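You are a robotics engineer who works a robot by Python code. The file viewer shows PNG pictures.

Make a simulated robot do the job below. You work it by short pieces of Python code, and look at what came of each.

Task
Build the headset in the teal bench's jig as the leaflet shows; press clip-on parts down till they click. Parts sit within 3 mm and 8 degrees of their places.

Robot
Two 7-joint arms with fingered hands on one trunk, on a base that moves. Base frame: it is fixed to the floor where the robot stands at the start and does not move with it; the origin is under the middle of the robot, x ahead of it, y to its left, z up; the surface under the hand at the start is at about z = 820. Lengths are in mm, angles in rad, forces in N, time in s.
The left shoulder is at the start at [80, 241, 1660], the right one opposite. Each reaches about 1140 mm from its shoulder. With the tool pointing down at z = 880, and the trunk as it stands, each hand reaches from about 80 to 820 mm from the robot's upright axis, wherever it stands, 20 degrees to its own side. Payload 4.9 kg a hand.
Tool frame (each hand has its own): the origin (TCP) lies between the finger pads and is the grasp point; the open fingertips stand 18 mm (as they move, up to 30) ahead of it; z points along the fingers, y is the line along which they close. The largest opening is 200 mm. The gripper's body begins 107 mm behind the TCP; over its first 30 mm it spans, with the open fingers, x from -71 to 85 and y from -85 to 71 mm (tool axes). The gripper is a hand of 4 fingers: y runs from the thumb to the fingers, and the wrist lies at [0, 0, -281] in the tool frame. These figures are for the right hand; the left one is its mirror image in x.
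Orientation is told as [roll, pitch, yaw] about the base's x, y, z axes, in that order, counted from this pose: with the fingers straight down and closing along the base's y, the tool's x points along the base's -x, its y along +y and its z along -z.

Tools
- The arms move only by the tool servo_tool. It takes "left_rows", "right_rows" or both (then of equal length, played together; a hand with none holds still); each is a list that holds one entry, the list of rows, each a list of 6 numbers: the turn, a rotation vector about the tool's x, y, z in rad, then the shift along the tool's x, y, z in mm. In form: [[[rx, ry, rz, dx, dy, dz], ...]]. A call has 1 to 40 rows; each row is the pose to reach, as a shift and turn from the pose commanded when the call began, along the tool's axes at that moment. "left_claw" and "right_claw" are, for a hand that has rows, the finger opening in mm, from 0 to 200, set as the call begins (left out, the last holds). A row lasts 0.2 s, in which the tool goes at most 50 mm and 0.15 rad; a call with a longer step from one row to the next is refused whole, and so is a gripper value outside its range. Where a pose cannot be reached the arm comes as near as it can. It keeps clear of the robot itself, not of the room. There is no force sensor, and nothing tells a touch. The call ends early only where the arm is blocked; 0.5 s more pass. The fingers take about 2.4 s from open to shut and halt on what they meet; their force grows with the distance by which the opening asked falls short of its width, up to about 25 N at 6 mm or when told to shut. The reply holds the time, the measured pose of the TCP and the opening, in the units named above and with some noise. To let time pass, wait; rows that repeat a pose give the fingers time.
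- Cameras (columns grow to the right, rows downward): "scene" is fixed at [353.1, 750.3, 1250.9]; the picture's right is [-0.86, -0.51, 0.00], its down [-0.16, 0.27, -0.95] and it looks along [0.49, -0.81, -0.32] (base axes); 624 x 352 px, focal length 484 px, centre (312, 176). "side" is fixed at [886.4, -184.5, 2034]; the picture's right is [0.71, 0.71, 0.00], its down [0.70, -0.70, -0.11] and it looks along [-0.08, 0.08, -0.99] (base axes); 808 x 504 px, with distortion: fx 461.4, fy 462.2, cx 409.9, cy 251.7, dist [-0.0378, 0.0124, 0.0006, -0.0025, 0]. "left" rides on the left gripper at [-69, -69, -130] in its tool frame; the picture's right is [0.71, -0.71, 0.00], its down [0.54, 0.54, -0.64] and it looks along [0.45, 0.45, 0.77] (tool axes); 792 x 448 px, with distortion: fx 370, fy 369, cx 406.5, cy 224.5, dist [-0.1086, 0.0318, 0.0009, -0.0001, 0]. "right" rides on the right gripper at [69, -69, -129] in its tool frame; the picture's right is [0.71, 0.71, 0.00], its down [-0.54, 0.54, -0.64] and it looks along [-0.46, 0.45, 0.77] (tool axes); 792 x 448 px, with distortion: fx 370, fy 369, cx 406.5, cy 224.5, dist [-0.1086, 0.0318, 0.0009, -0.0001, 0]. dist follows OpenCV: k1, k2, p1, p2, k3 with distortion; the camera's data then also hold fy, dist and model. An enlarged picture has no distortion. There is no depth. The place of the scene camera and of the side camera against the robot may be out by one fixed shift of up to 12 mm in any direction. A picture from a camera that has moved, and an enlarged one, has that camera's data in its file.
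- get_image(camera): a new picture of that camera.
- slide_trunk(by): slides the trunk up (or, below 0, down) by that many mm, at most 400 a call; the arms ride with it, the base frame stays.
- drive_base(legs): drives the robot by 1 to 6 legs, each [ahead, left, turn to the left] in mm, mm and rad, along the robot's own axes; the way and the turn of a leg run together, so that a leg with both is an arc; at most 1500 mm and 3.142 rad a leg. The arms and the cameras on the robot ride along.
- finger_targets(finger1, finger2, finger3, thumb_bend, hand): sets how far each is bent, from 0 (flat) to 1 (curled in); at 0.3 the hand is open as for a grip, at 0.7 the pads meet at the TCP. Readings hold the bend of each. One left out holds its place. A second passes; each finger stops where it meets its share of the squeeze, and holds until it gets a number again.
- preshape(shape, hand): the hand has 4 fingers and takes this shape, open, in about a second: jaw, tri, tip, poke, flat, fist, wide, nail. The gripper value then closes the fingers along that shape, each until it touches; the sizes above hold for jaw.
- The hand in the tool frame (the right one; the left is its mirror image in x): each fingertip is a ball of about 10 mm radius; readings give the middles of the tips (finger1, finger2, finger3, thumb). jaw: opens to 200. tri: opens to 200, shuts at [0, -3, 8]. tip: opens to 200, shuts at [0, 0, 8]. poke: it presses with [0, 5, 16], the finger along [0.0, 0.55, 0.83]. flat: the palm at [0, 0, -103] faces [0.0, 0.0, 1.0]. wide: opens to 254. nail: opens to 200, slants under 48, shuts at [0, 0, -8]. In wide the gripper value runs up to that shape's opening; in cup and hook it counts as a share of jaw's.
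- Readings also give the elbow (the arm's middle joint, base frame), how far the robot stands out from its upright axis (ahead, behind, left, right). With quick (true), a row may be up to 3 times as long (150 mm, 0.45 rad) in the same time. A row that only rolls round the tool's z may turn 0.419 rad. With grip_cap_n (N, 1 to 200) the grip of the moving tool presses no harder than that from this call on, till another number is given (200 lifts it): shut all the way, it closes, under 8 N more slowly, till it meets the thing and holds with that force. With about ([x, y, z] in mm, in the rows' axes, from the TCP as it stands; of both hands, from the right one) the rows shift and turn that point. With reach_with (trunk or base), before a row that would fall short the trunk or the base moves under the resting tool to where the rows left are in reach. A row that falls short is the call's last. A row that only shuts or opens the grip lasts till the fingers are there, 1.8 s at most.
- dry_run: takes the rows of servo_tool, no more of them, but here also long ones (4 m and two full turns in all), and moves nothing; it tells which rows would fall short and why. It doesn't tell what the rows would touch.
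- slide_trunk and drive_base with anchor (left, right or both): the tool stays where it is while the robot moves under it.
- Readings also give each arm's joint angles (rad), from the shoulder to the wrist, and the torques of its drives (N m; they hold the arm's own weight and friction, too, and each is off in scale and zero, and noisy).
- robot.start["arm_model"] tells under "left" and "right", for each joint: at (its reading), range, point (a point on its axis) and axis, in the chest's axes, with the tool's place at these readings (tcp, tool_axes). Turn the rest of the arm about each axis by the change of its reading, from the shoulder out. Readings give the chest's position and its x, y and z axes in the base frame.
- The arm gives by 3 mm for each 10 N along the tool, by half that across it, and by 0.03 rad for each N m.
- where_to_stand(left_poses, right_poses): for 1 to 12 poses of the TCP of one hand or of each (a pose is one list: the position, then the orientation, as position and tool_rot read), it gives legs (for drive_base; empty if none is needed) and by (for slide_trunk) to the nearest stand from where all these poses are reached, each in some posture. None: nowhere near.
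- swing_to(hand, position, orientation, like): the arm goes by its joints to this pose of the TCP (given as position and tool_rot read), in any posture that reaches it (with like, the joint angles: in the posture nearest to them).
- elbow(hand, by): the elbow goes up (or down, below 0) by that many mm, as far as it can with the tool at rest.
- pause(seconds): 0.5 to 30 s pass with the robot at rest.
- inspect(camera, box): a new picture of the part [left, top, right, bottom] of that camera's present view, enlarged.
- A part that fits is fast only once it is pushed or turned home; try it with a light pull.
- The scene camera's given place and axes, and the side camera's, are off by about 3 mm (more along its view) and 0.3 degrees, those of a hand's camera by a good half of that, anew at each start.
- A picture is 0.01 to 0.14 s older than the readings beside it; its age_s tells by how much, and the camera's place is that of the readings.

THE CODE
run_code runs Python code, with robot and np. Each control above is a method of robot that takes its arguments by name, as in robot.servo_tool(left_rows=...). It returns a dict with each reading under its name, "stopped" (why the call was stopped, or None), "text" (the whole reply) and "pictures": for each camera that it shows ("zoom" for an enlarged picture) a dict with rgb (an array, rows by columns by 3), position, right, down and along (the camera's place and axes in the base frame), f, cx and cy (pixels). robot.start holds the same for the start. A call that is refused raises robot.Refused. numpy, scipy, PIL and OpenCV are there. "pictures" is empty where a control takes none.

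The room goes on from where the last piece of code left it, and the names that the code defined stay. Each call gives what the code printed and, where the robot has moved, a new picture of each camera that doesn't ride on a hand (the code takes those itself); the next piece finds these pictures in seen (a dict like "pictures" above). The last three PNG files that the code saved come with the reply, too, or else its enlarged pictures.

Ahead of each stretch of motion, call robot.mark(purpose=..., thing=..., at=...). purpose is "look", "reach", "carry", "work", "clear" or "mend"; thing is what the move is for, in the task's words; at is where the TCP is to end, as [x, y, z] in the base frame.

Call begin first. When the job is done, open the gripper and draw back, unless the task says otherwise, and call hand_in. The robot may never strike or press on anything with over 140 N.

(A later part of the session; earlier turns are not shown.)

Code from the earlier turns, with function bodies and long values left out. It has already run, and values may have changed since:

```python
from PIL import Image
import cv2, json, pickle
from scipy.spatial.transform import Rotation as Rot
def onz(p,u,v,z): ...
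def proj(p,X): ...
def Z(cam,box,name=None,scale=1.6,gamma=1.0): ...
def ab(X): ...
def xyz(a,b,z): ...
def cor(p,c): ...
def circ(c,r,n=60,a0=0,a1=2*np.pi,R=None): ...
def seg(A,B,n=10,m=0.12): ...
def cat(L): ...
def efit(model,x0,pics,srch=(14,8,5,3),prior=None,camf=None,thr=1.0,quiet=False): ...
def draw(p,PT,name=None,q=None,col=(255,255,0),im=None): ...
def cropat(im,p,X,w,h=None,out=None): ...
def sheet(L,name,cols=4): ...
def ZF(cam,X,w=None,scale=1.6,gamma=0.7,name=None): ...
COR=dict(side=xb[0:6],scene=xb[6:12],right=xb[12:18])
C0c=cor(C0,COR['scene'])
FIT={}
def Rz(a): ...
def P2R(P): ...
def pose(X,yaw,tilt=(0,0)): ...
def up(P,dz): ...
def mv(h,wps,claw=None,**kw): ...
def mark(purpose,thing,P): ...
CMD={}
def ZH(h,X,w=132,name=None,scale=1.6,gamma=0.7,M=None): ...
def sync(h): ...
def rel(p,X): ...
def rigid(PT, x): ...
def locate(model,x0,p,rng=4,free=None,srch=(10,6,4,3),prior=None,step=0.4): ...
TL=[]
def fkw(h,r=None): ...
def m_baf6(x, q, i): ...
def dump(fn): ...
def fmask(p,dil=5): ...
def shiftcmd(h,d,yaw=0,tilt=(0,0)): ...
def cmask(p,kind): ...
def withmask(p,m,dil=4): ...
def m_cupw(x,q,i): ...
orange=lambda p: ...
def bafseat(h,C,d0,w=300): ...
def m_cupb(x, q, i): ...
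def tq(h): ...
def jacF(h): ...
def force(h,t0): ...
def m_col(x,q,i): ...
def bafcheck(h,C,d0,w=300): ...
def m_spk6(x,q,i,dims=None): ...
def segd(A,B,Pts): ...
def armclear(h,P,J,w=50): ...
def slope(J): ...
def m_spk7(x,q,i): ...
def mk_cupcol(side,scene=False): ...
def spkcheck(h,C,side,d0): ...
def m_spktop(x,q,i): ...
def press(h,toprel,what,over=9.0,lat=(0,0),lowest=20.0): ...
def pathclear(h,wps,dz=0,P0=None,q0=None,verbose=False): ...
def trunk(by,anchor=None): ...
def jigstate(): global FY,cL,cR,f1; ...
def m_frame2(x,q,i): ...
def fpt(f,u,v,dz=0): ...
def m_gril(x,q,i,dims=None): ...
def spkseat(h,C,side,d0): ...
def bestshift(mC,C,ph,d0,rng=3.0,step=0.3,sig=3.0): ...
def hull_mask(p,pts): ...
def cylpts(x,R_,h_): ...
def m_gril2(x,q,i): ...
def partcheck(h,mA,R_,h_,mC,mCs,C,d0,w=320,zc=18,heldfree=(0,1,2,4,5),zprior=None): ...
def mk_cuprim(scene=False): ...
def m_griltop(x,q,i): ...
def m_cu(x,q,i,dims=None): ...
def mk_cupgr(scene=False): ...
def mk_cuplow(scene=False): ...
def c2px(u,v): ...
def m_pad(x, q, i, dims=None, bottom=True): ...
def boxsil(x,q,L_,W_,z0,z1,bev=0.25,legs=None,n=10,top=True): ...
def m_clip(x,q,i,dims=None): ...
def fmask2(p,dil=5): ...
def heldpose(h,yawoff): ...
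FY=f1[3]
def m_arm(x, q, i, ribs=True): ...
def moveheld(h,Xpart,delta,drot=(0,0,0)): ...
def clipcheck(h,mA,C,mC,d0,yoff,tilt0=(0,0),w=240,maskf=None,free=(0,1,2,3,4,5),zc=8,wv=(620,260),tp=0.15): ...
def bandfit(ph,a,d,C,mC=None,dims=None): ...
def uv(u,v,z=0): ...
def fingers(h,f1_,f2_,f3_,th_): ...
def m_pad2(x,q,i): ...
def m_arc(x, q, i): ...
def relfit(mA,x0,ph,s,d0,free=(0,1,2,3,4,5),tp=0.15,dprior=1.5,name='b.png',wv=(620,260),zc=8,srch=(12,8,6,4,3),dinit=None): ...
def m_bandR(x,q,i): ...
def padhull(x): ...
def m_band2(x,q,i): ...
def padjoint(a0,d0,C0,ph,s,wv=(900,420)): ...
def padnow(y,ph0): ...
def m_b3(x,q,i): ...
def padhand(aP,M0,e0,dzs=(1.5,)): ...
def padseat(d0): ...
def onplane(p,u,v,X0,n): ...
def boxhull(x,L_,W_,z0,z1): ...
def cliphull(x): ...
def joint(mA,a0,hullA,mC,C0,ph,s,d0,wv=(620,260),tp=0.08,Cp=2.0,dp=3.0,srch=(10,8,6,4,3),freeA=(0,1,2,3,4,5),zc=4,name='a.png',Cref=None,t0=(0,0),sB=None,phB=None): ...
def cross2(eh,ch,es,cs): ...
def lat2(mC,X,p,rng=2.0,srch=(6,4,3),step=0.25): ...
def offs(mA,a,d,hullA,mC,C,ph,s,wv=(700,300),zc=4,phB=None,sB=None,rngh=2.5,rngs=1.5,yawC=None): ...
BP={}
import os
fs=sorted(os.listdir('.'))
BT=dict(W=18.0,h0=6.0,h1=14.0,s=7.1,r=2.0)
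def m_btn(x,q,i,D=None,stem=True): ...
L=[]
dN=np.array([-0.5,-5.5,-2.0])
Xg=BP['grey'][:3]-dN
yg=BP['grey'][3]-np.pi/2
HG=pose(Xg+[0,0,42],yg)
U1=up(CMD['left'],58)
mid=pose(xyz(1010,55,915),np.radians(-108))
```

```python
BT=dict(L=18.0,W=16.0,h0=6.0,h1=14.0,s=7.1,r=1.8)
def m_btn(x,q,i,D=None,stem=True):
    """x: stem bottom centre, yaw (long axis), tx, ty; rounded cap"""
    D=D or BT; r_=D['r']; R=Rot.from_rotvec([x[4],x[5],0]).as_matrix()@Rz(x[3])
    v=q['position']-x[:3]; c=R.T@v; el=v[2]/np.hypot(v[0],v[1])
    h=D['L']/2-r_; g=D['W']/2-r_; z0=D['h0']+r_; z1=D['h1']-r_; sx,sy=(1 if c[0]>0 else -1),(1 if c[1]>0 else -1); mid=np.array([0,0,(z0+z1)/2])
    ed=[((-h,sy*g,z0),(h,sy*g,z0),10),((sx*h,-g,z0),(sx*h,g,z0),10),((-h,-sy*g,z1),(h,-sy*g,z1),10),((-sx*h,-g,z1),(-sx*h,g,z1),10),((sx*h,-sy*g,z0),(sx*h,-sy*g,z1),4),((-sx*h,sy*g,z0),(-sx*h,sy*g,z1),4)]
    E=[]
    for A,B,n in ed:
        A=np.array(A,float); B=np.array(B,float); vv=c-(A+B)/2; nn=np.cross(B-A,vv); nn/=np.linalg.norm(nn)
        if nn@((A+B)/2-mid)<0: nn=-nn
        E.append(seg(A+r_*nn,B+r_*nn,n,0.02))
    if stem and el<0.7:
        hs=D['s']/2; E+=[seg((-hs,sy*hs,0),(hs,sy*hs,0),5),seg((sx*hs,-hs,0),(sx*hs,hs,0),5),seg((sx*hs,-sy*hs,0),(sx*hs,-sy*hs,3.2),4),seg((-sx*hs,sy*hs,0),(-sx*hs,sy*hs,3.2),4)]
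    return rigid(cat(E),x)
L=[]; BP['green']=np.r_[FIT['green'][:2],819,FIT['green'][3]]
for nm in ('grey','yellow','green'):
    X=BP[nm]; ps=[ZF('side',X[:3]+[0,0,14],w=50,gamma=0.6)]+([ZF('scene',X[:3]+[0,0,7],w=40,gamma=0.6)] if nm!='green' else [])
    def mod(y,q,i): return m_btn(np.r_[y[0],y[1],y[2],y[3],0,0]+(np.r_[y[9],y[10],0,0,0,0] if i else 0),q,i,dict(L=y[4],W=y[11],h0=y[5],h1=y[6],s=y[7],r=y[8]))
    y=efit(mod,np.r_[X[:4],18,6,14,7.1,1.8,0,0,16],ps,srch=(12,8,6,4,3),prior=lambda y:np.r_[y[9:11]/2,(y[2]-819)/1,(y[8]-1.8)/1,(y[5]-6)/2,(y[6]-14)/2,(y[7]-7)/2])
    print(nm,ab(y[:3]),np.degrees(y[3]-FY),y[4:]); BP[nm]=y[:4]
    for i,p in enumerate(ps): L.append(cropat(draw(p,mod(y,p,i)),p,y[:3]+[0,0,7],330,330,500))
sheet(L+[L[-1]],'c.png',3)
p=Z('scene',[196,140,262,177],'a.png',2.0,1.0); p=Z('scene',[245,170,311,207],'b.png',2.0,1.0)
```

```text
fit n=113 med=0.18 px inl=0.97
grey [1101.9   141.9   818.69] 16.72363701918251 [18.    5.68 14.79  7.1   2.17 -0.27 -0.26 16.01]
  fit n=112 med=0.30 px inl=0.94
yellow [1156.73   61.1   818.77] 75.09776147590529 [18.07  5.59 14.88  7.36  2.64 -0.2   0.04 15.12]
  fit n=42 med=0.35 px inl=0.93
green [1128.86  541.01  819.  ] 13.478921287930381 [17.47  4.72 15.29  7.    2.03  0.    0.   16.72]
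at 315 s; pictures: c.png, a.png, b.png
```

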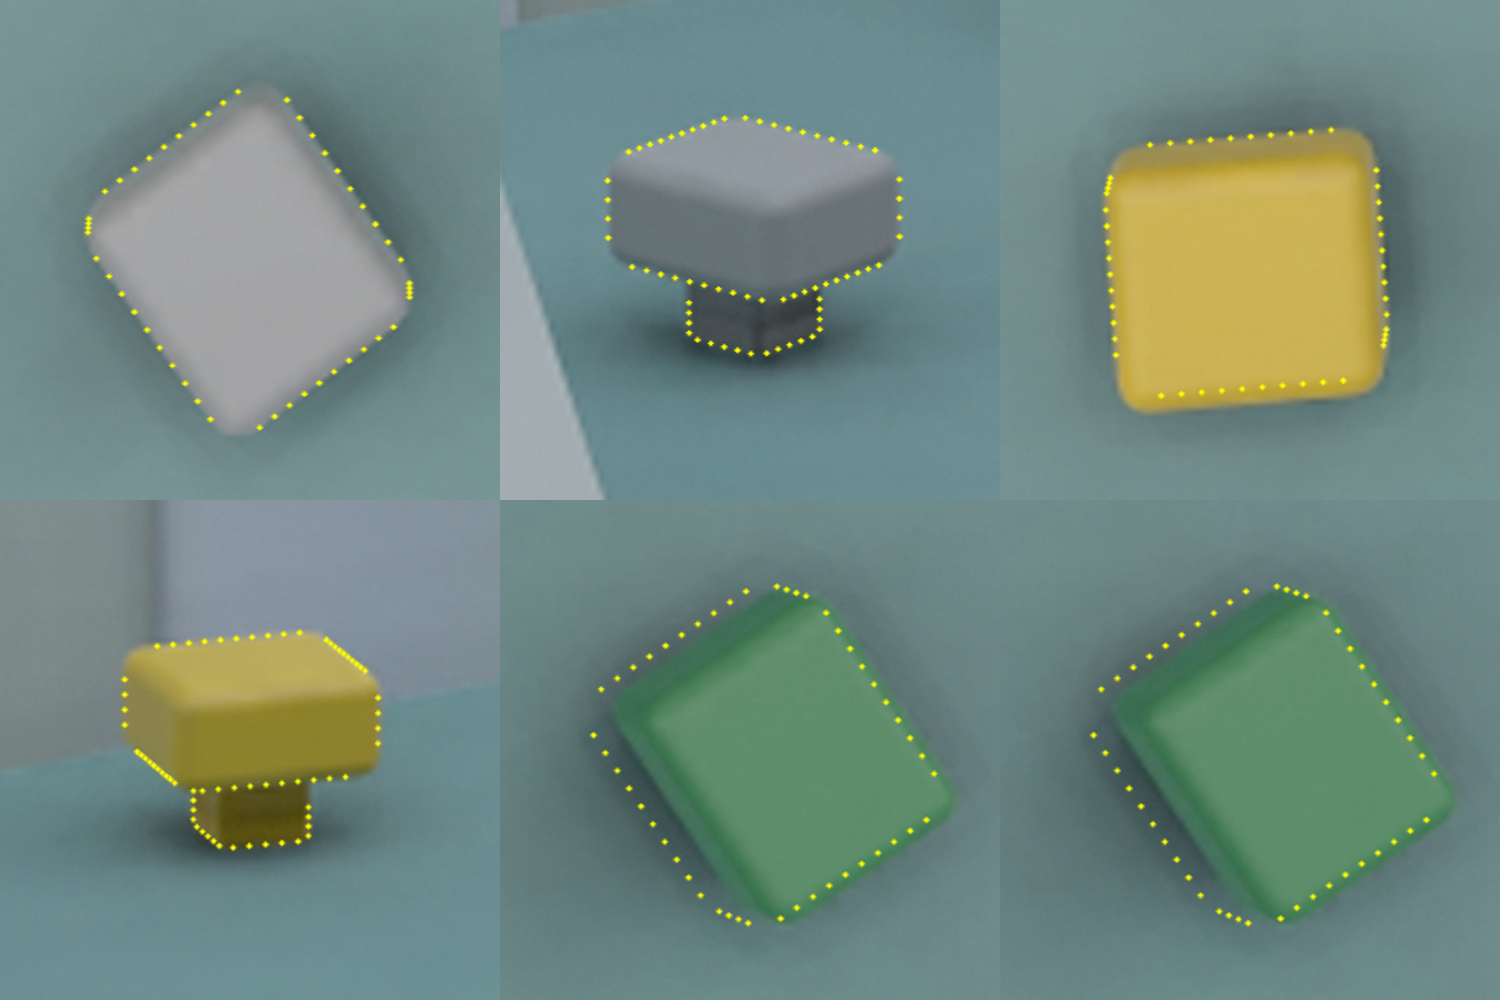

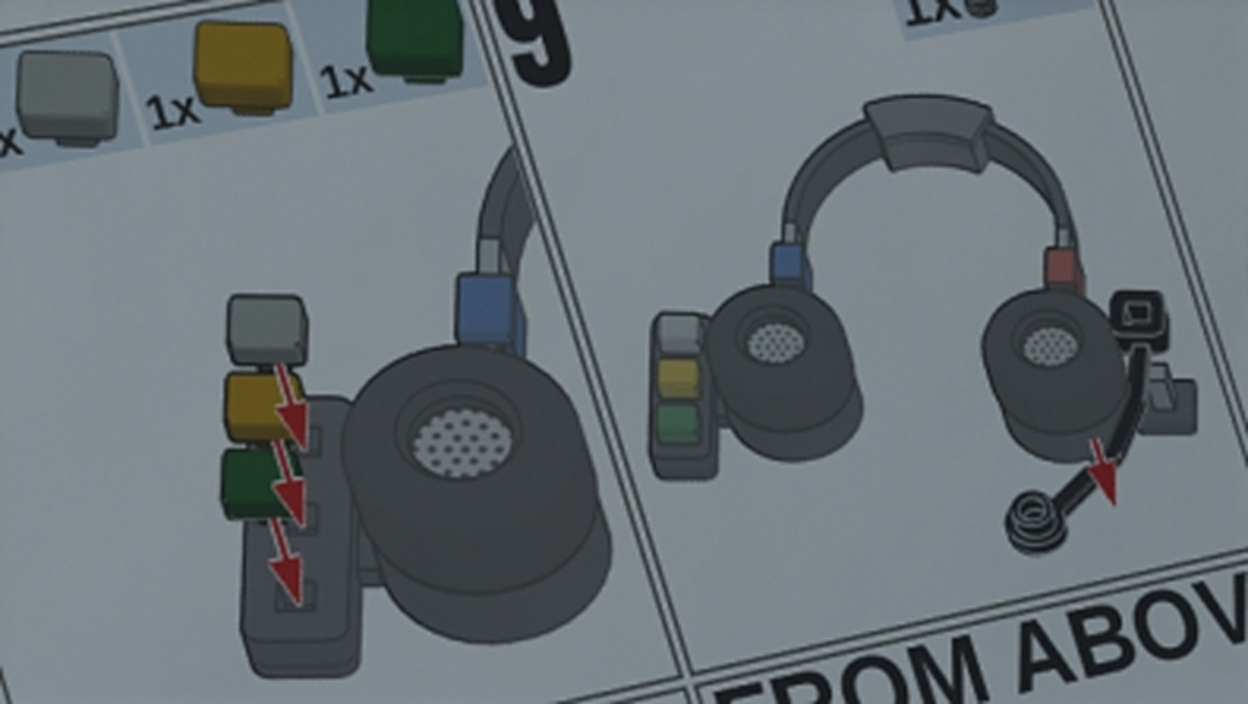

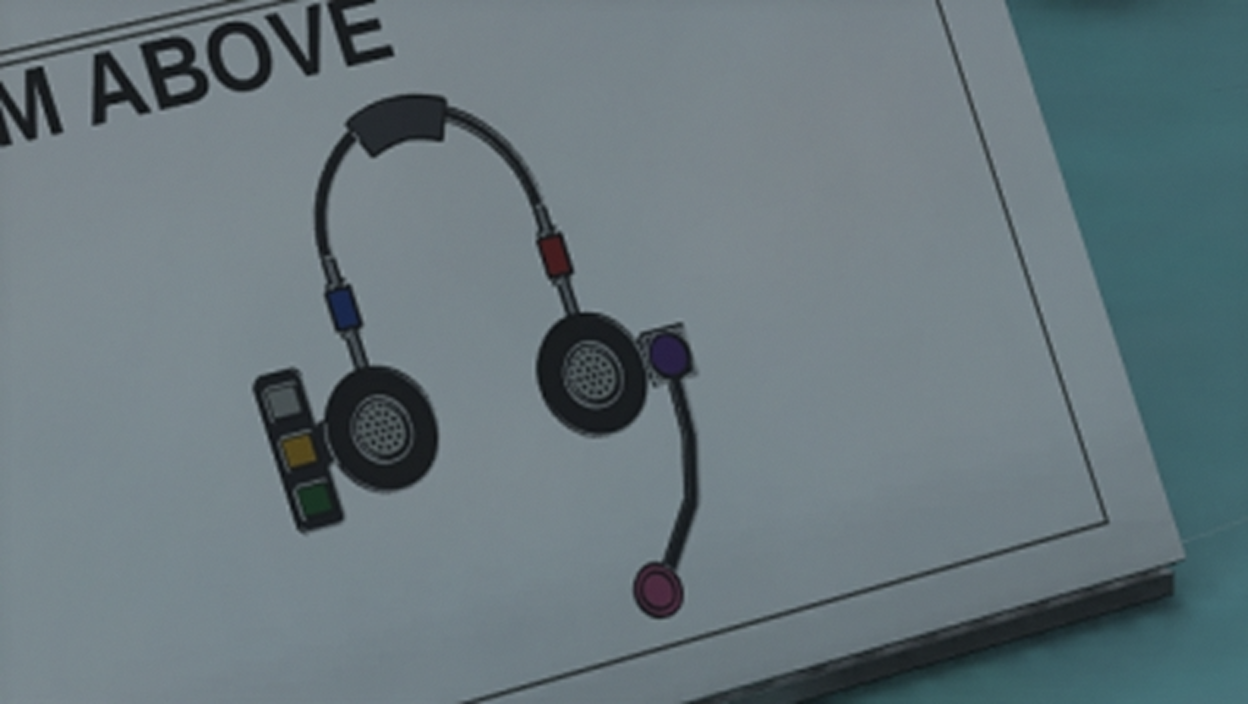

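```python
A0=xyz(843,680,823); Bx=xyz(883,267,823)-A0; By=xyz(993,690,1094)-A0
ex=Bx/np.linalg.norm(Bx); ey=By-ex*(By@ex); ey/=np.linalg.norm(ey); nrm=np.cross(ex,ey)
def rectify(box,sc=24,half=(26,26),ctr=None,name='a.png',gamma=0.55):
    ims=[]
    for k in range(4):
        p=Z('scene',box,None,1.6,gamma); ims.append(p['rgb'].astype(np.float32))
    p['rgb']=np.mean(ims,0).astype(np.uint8); p['cam']='scene'; p['raw']={k:p[k] for k in ('position','right','down','along')}; p=cor(p,COR['scene'])
    h,w=p['rgb'].shape[:2]; c=onplane(p,*(ctr or (w/2,h/2)),A0,nrm)
    gx,gy=np.meshgrid(np.arange(-half[0],half[0],1/sc),np.arange(half[1],-half[1],-1/sc))
    U=proj(p,c+gx.reshape(-1,1)*ex+gy.reshape(-1,1)*ey).astype(np.float32)
    im=cv2.remap(p['rgb'],U[:,0].reshape(gx.shape),U[:,1].reshape(gx.shape),cv2.INTER_CUBIC)
    Image.fromarray(im).save(name); return im
from PIL import Image
im=rectify([243,182,283,205],sc=36,half=(17,13))
```

```text
at 315 s; pictures: a.png
```

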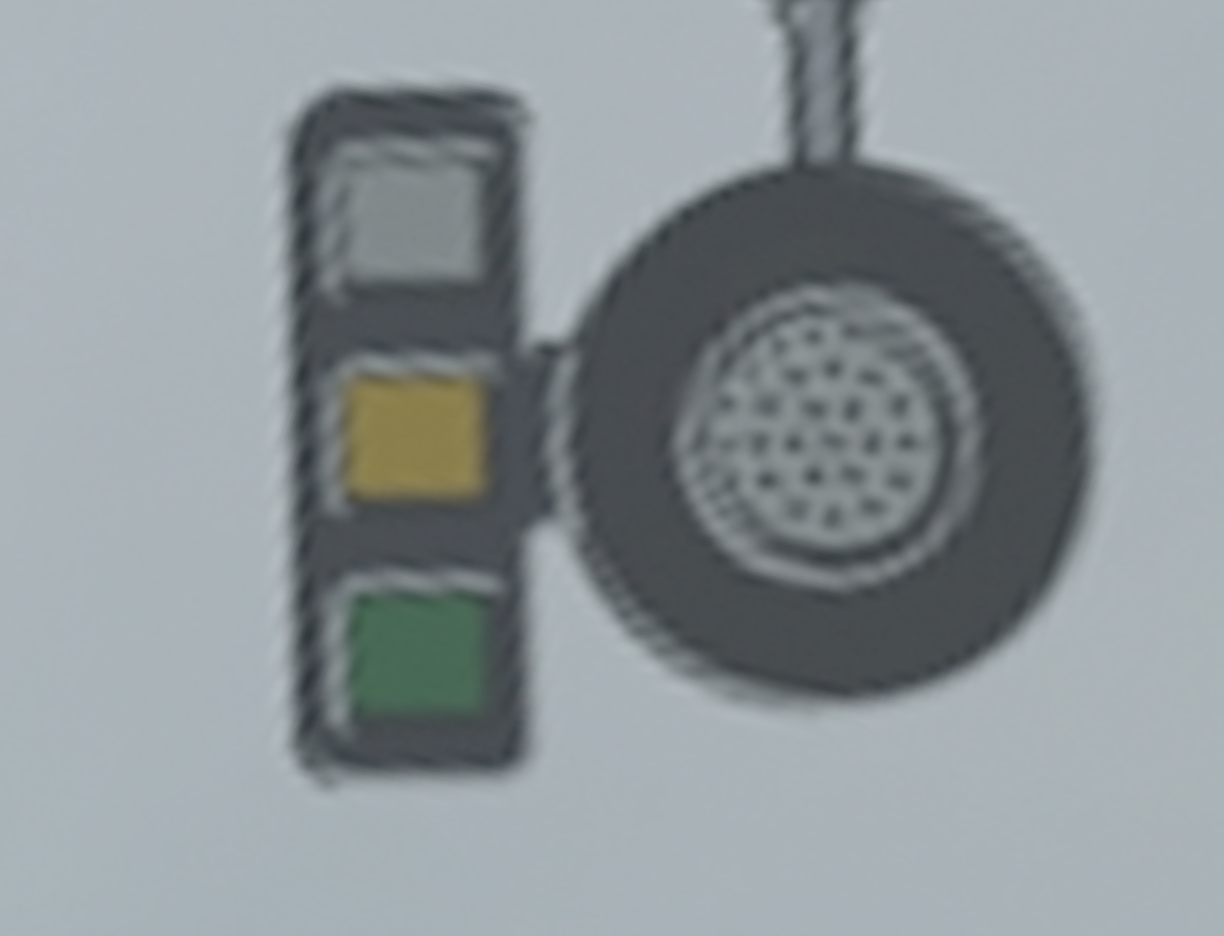

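```python
fs=sorted(os.listdir('pics'),key=lambda f:(int(f.split('_')[0]) if f.split('_')[0].isdigit() else 0,f)); print(len(fs),fs[:10],fs[-10:])
zs=[f for f in fs if 'zoom' in f and f.endswith('.png')]; print(len(zs))
```

```text
1376 ['000_left.json', '000_left.png', '000_right.json', '000_right.png', '000_scene.json', '000_scene.png', '000_side.json', '000_side.png', '001_scene.json', '001_scene.png'] ['754_zoom.json', '754_zoom.png', '755_zoom.json', '755_zoom.png', '756_zoom.json', '756_zoom.png', '757_zoom.json', '757_zoom.png', '758_zoom.json', '758_zoom.png']
405
at 315 s; pictures: none, as the robot has not moved
```

```python
def csheet(names,name,cols=10,w=180):
    T=[]
    for f in names:
        im=np.array(Image.open('pics/'+f).convert('RGB')); im=(255*(im/255.)**0.6).astype(np.uint8); im=cv2.resize(im,(w,int(w*0.58)),interpolation=cv2.INTER_AREA)
        cv2.putText(im,f[:3],(2,14),0,0.5,(255,255,0),1); T.append(im)
    while len(T)%cols: T.append(T[0]*0)
    Image.fromarray(np.vstack([np.hstack(T[i:i+cols]) for i in range(0,len(T),cols)])).save(name)
csheet(zs[80:190],'a.png')
```

```text
at 315 s; pictures: a.png
```

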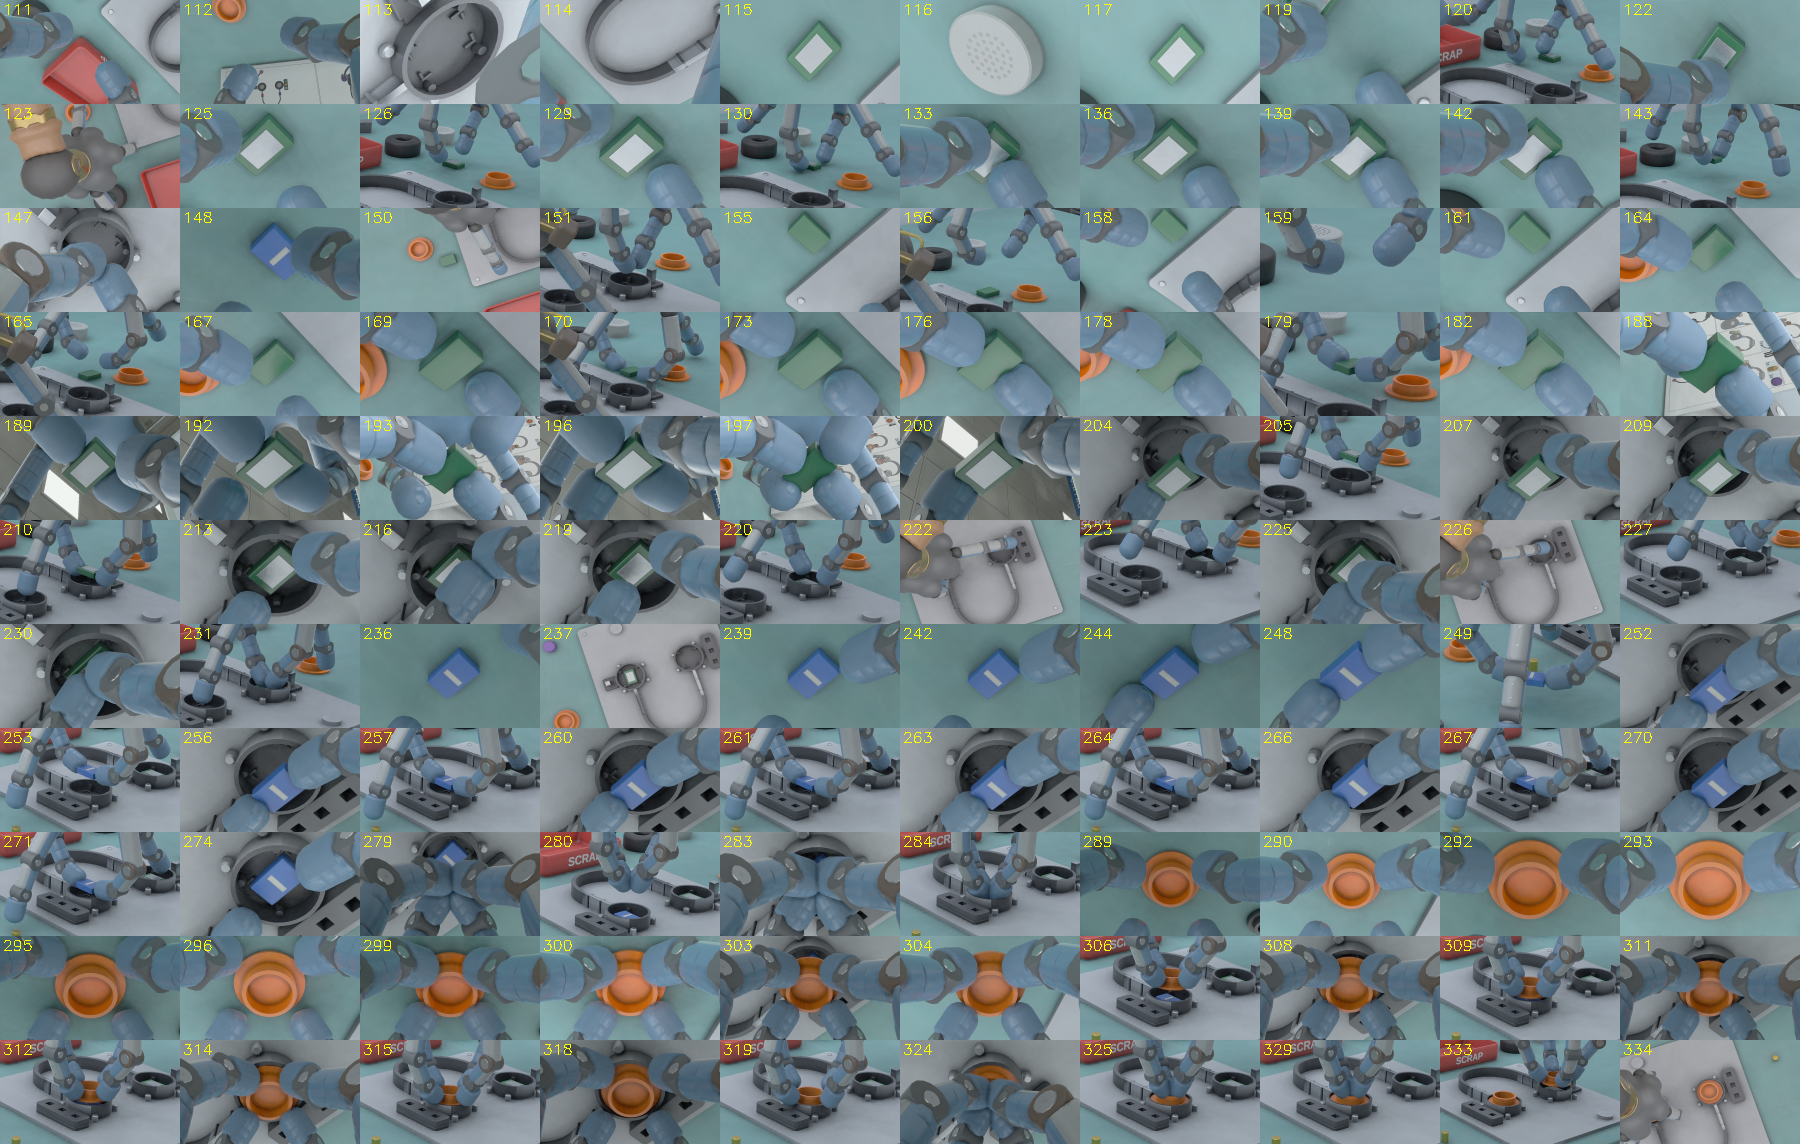

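```python
T=[]
for k in ('249','179','143','261'):
    im=np.array(Image.open('pics/%s_zoom.png'%k).convert('RGB')); im=(255*(im/255.)**0.55).astype(np.uint8); T.append(cv2.resize(im,(936,528),interpolation=cv2.INTER_CUBIC))
Image.fromarray(np.vstack([np.hstack(T[:2]),np.hstack(T[2:])])).save('a.png')
```

```text
at 315 s; pictures: a.png
```

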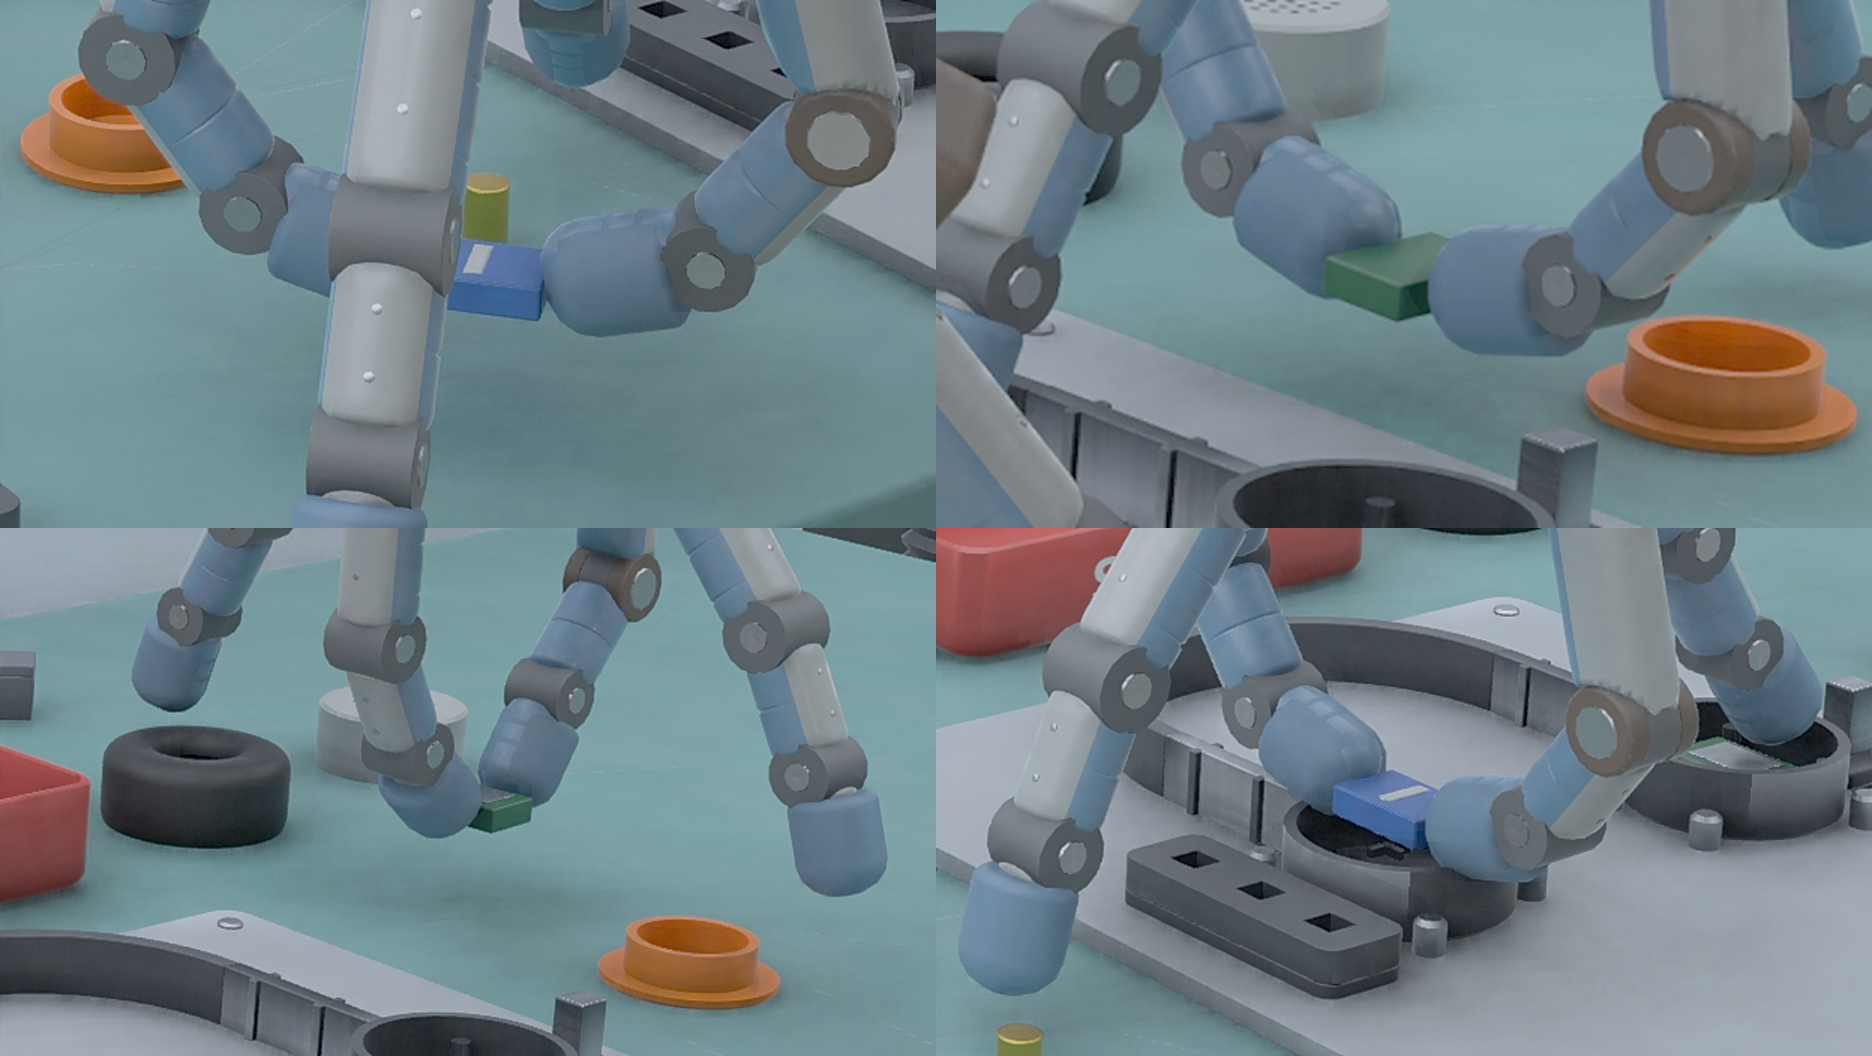

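```python
BT=dict(L=18.0,W=16.0,h0=5.8,h1=14.7,s=7.1,r=2.1)
z=ZF('side',xyz(1050,110,840),w=150,gamma=0.7)
Xg=BP['grey'][:3].copy(); yg=BP['grey'][3]-np.pi/2
Rg=P2R(pose(Xg,yg))
PT=cat([circ(Xg+Rg@np.array([0,y_,0])+[0,0,37],12,24) for y_ in (-97,97)])
draw(z,PT,name='a.png');
for uv_ in [(0,0)]: pass
print(ab(Xg+Rg@np.array([0,97,0])),ab(Xg+Rg@np.array([0,-97,0])))
```

```text
[1194.38  171.16  818.69] [1009.42  112.63  818.69]
at 315 s; pictures: a.png
```

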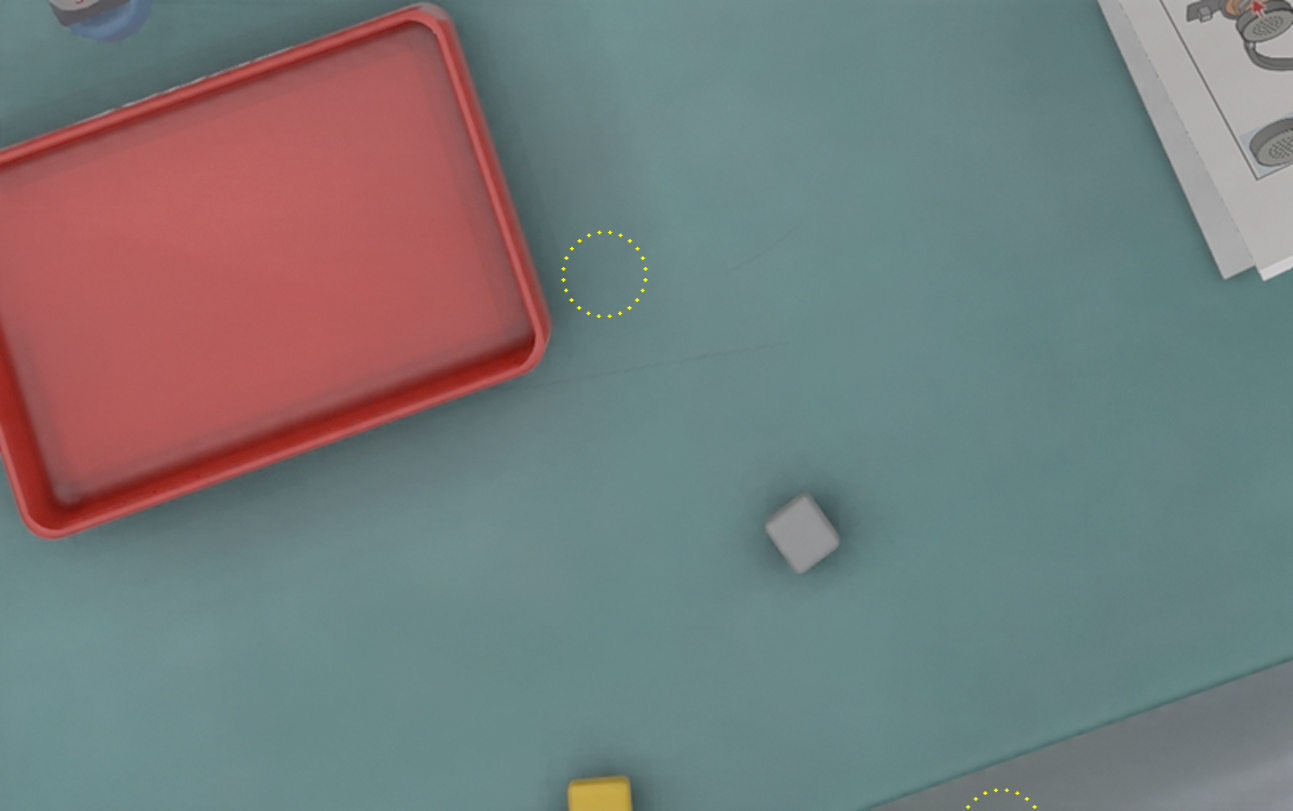

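```python
print('foot corner',ab(onz(z,1226,278,824)))
mark('clear','red clip',up(CMD['left'],50))
r=mv('left',[(up(CMD['left'],50),20,0)])
Xg=BP['grey'][:3]-dN; Xg[2]=820.7
HG=pose(Xg+[0,0,50],yg)
mark('reach','grey button',up(HG,-27))
r=fingers('left',0.64,0.385,0.64,0.39)
sync('left')
mid=pose(xyz(1000,100,908),np.radians(-104))
wL=[(mid,45,60),(up(HG,22),30,15),(HG,12,0)]
q=pathclear('left',wL)
r=mv('left',wL)
print(r['left_fingertips'])
def btnfit(h,x0,w=200,free=(0,1,2,3),rng=4,name='a.png',gamma=0.6,mask=True):
    ph=ZH(h,np.array(x0[:3])+[0,0,10],w=w,gamma=gamma)
    if mask: ph=fmask2(ph)
    x=locate(m_btn,x0,ph,rng=rng,free=free)
    print('rel',rel(ph,x[:3]),'yaw rel %.1f'%((np.degrees(x[3]-ph['M'][5])+90)%180-90),'x',x[:3],'tilt',np.degrees(x[4:6]))
    draw(ph,m_btn(x,ph,0),name=name); return x,ph
xg,ph=btnfit('left',np.r_[Xg,BP['grey'][3],0,0],rng=6)
s=ZF('scene',BP['grey'][:3]+[0,0,25],w=70,gamma=0.6,name='b.png')
```

```text
foot corner [1073.22  284.81  824.  ]
t316.6 left abz [771.01   1.92 905.7 ] yaw -113.6 err [-1.   1.3  0.2] [ 1.  1. -3.] w 101.7 q [-0.59  0.14 -0.07  1.68  0.01 -1.81  0.87] chest z 1566.5
   fk-true [-11.7   -1.4    0.55]  read-true [-7.77 -1.51 -3.12]
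t317.9 [[-25.5, -0.7, 7.3], [0.0, 96.1, 8.1], [23.7, 0.5, 8.6], [0.0, -87.2, 8.9]] [0.64, 0.36, 0.64, 0.41]
12 rows {'fore': 95, 'wrist': 118, 'neck': 104, 'hand': 72, 'cam': 200, 'wall_hand': 47, 'wall_cam': 143, '-err': -0.0} q [-0.2   0.71  0.09  0.72 -0.06 -1.42  0.6 ]
t320.8 left abz [1099.83  146.66  867.7 ] yaw -98.6 err [-0.24 -0.31 -3.  ] [4. 2. 3.] w 75.5 q [-0.23  0.68  0.15  0.77 -0.1  -1.45  0.59] chest z 1564.7
   fk-true [-13.74  -0.94  -2.41]  read-true [-7.89 -1.81 -6.22]
[[-25.5, -0.7, 7.3], [0.0, 89.8, 7.4], [23.7, 0.5, 8.6], [0.0, -87.2, 8.9]]
  fit n=40 med=0.12 px inl=1.00
rel [-0.57  0.79 47.57] yaw rel 89.5 x [1051.28 -357.07  820.12] tilt [0. 0.]
at 321 s; pictures: scene, side, a.png, b.png
```

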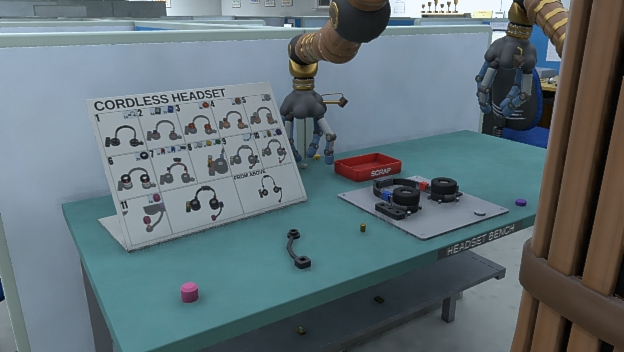

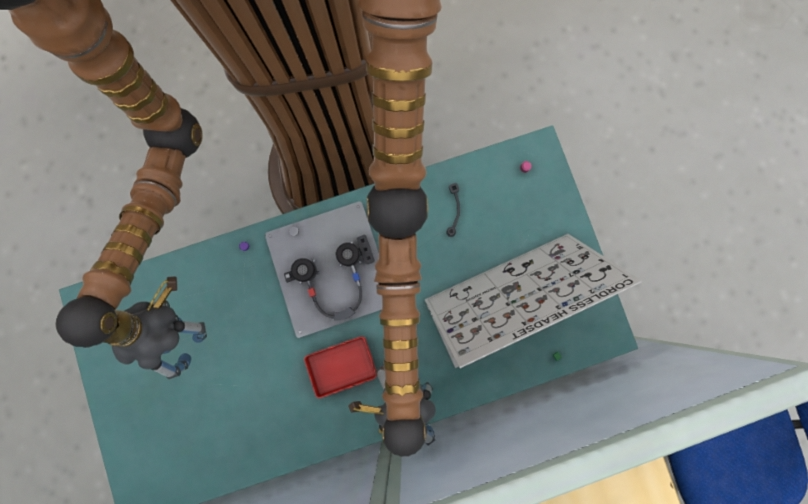

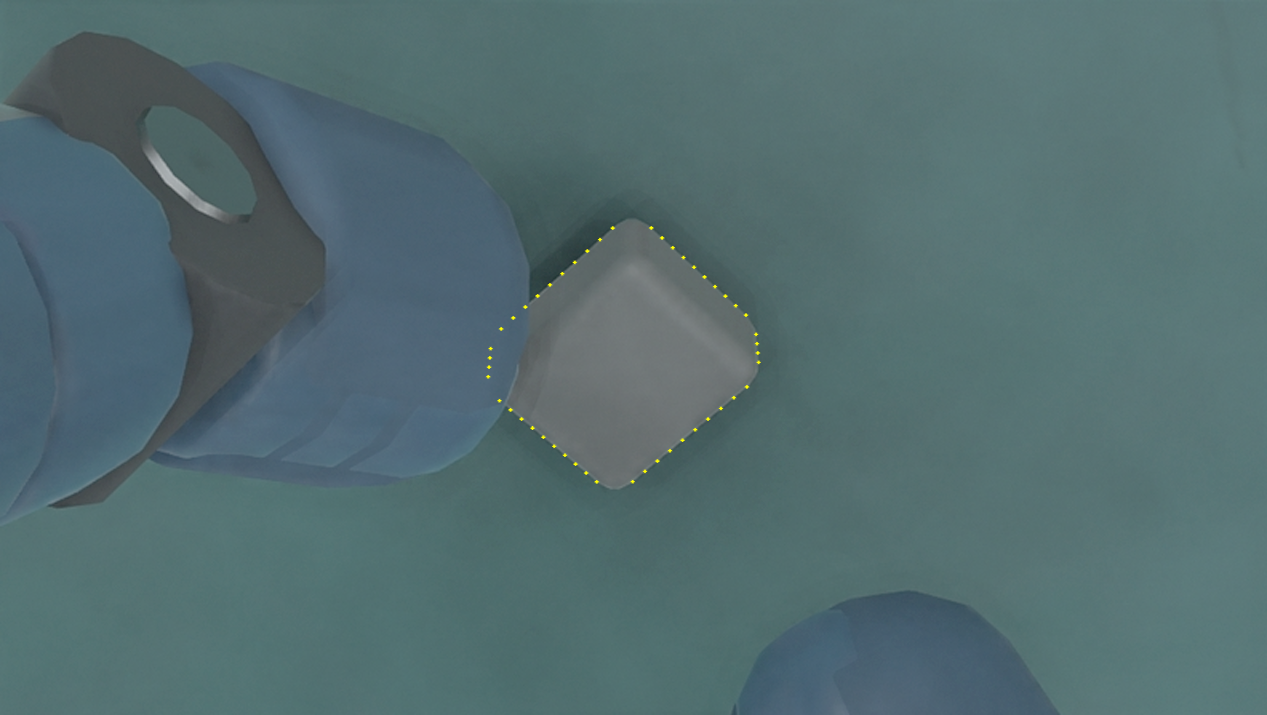

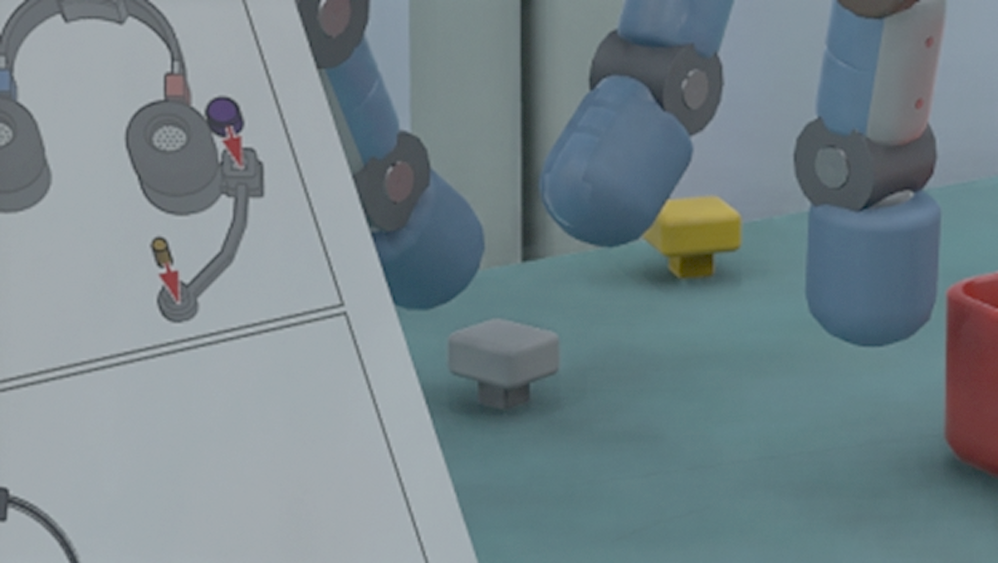

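```python
F0=fkw('left'); t0L=tq('left')
r=mv('left',[(shiftcmd('left',P2R(CMD['left'])@np.array([0.2,0.8,25.3])),6,0)],grip_cap_n=10.0)
print('fk',P2R(CMD['left']).T@(fkw('left')-F0)[:3],force('left',t0L),r['left_fingertips'])
xg,ph=btnfit('left',xg,rng=4)
s=ZF('scene',BP['grey'][:3]+[0,0,10],w=50,gamma=0.6,name='b.png')
```

```text
t322.1 left abz [1102.69  147.19  843.7 ] yaw -98.5 err [ 1.74 -1.19 -1.7 ] [4. 2. 5.] w 77.4 q [-0.22  0.72  0.15  0.65 -0.1  -1.36  0.6 ] chest z 1564.7
   fk-true [-11.48  -1.51  -1.  ]  read-true [-5.73 -1.71 -4.92]
fk [-1.02  2.78 23.9 ] (np.float64(-1.1941626481924863), array([-44.14,  44.44,  62.94])) [[-25.5, -0.7, 7.3], [0.0, 89.8, 7.4], [23.7, 0.5, 8.6], [0.6, -88.8, 7.5]]
  fit n=48 med=0.25 px inl=1.00
rel [-0.01 -1.31 23.25] yaw rel 89.5 x [1052.14 -357.12  820.46] tilt [0. 0.]
at 322 s; pictures: scene, side, a.png, b.png
```

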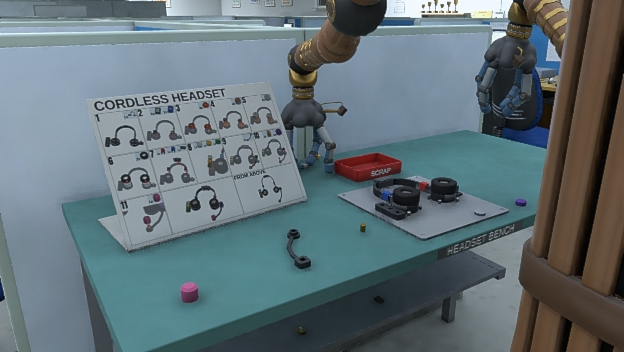

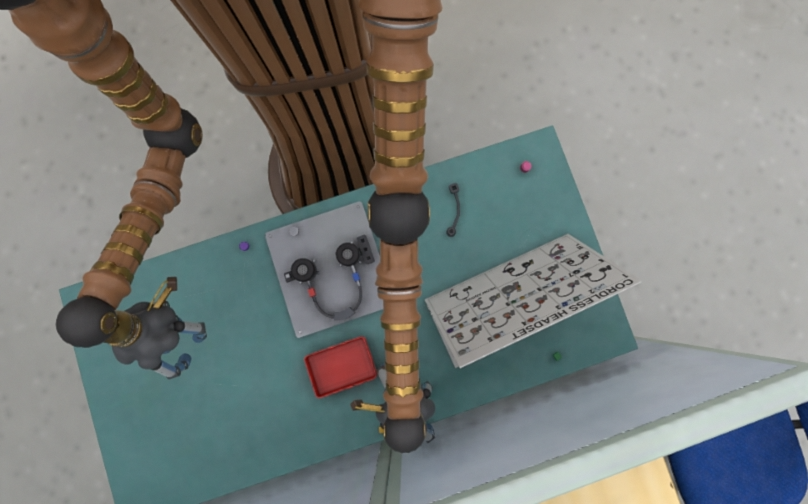

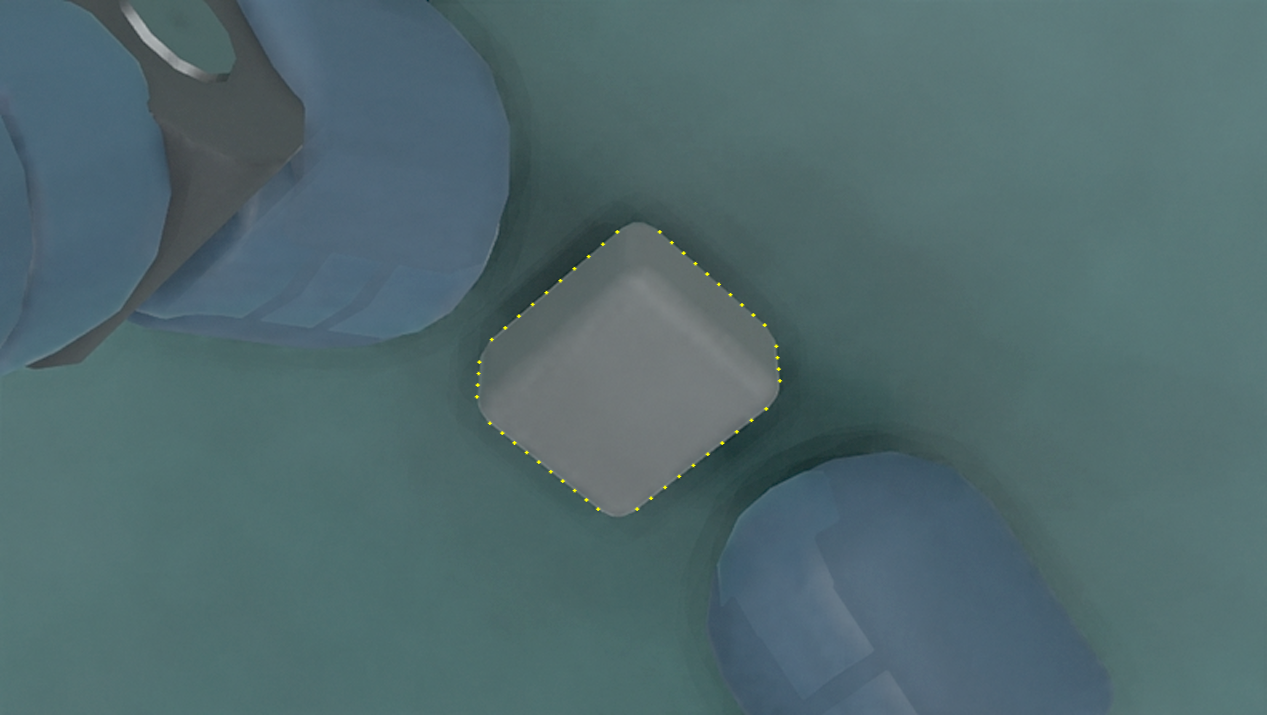

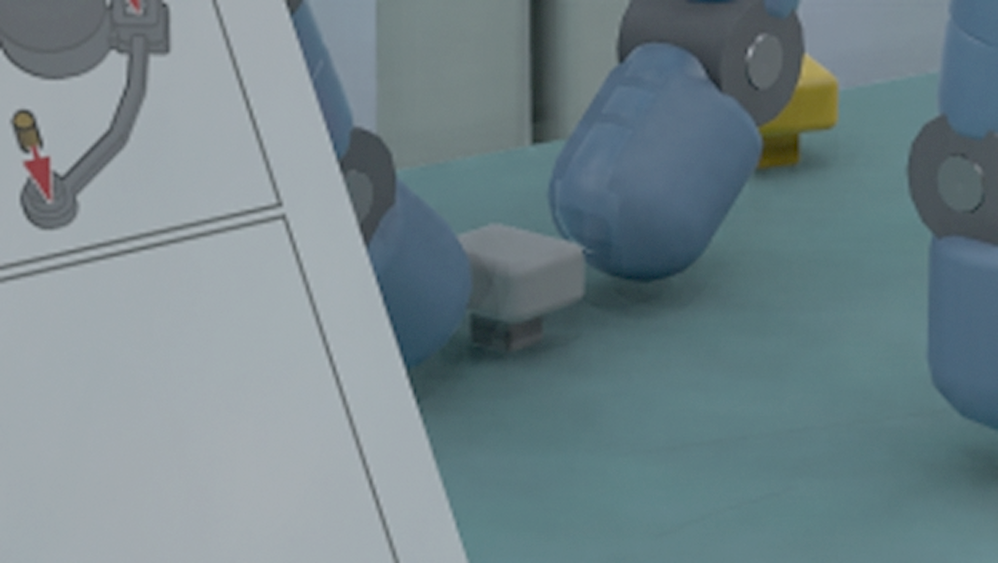

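```python
F0=fkw('left'); t0L=tq('left')
r=mv('left',[(shiftcmd('left',P2R(CMD['left'])@np.array([0,-0.7,2.0])),4,0)])
print('fk',P2R(CMD['left']).T@(fkw('left')-F0)[:3],tq('left')-t0L,r['left_fingertips'])
xg,ph=btnfit('left',xg,rng=3); rr=rel(ph,xg[:3])
if rr[2]<22.3 and abs(rr[0])<1.5 and abs(rr[1])<2.5:
    r=fingers('left',0.70,0.385,0.70,0.39)
    xg,ph=btnfit('left',xg,rng=2)
s=ZF('scene',BP['grey'][:3]+[0,0,10],w=50,gamma=0.6,name='b.png')
```

```text
t323.4 left abz [1101.53  146.83  842.9 ] yaw -98.6 err [ 1.23 -1.09 -0.5 ] [4. 2. 3.] w 77.4 q [-0.22  0.72  0.15  0.64 -0.1  -1.35  0.6 ] chest z 1564.7
   fk-true [-12.35  -1.24  -1.75]  read-true [-6.23 -1.86 -3.72]
fk [ 0.52 -1.45  2.75] [-0.78 -0.27 -0.03  0.11  0.   -0.03  0.06] [[-25.5, -0.7, 7.3], [0.0, 89.8, 7.4], [23.7, 0.5, 8.6], [0.6, -88.8, 7.5]]
  fit n=48 med=0.24 px inl=1.00
rel [ 0.34 -0.59 21.08] yaw rel 89.5 x [1051.72 -356.68  821.82] tilt [0. 0.]
t324.7 [[-16.4, -0.5, 9.0], [0.0, 89.8, 7.4], [17.2, -0.5, 9.3], [0.6, -88.8, 7.5]] [0.67, 0.38, 0.67, 0.4]
  fit n=28 med=0.28 px inl=0.93
rel [-0.66 -0.72 21.09] yaw rel 87.5 x [1051.64 -357.76  822.11] tilt [0. 0.]
at 325 s; pictures: scene, side, a.png, b.png
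```

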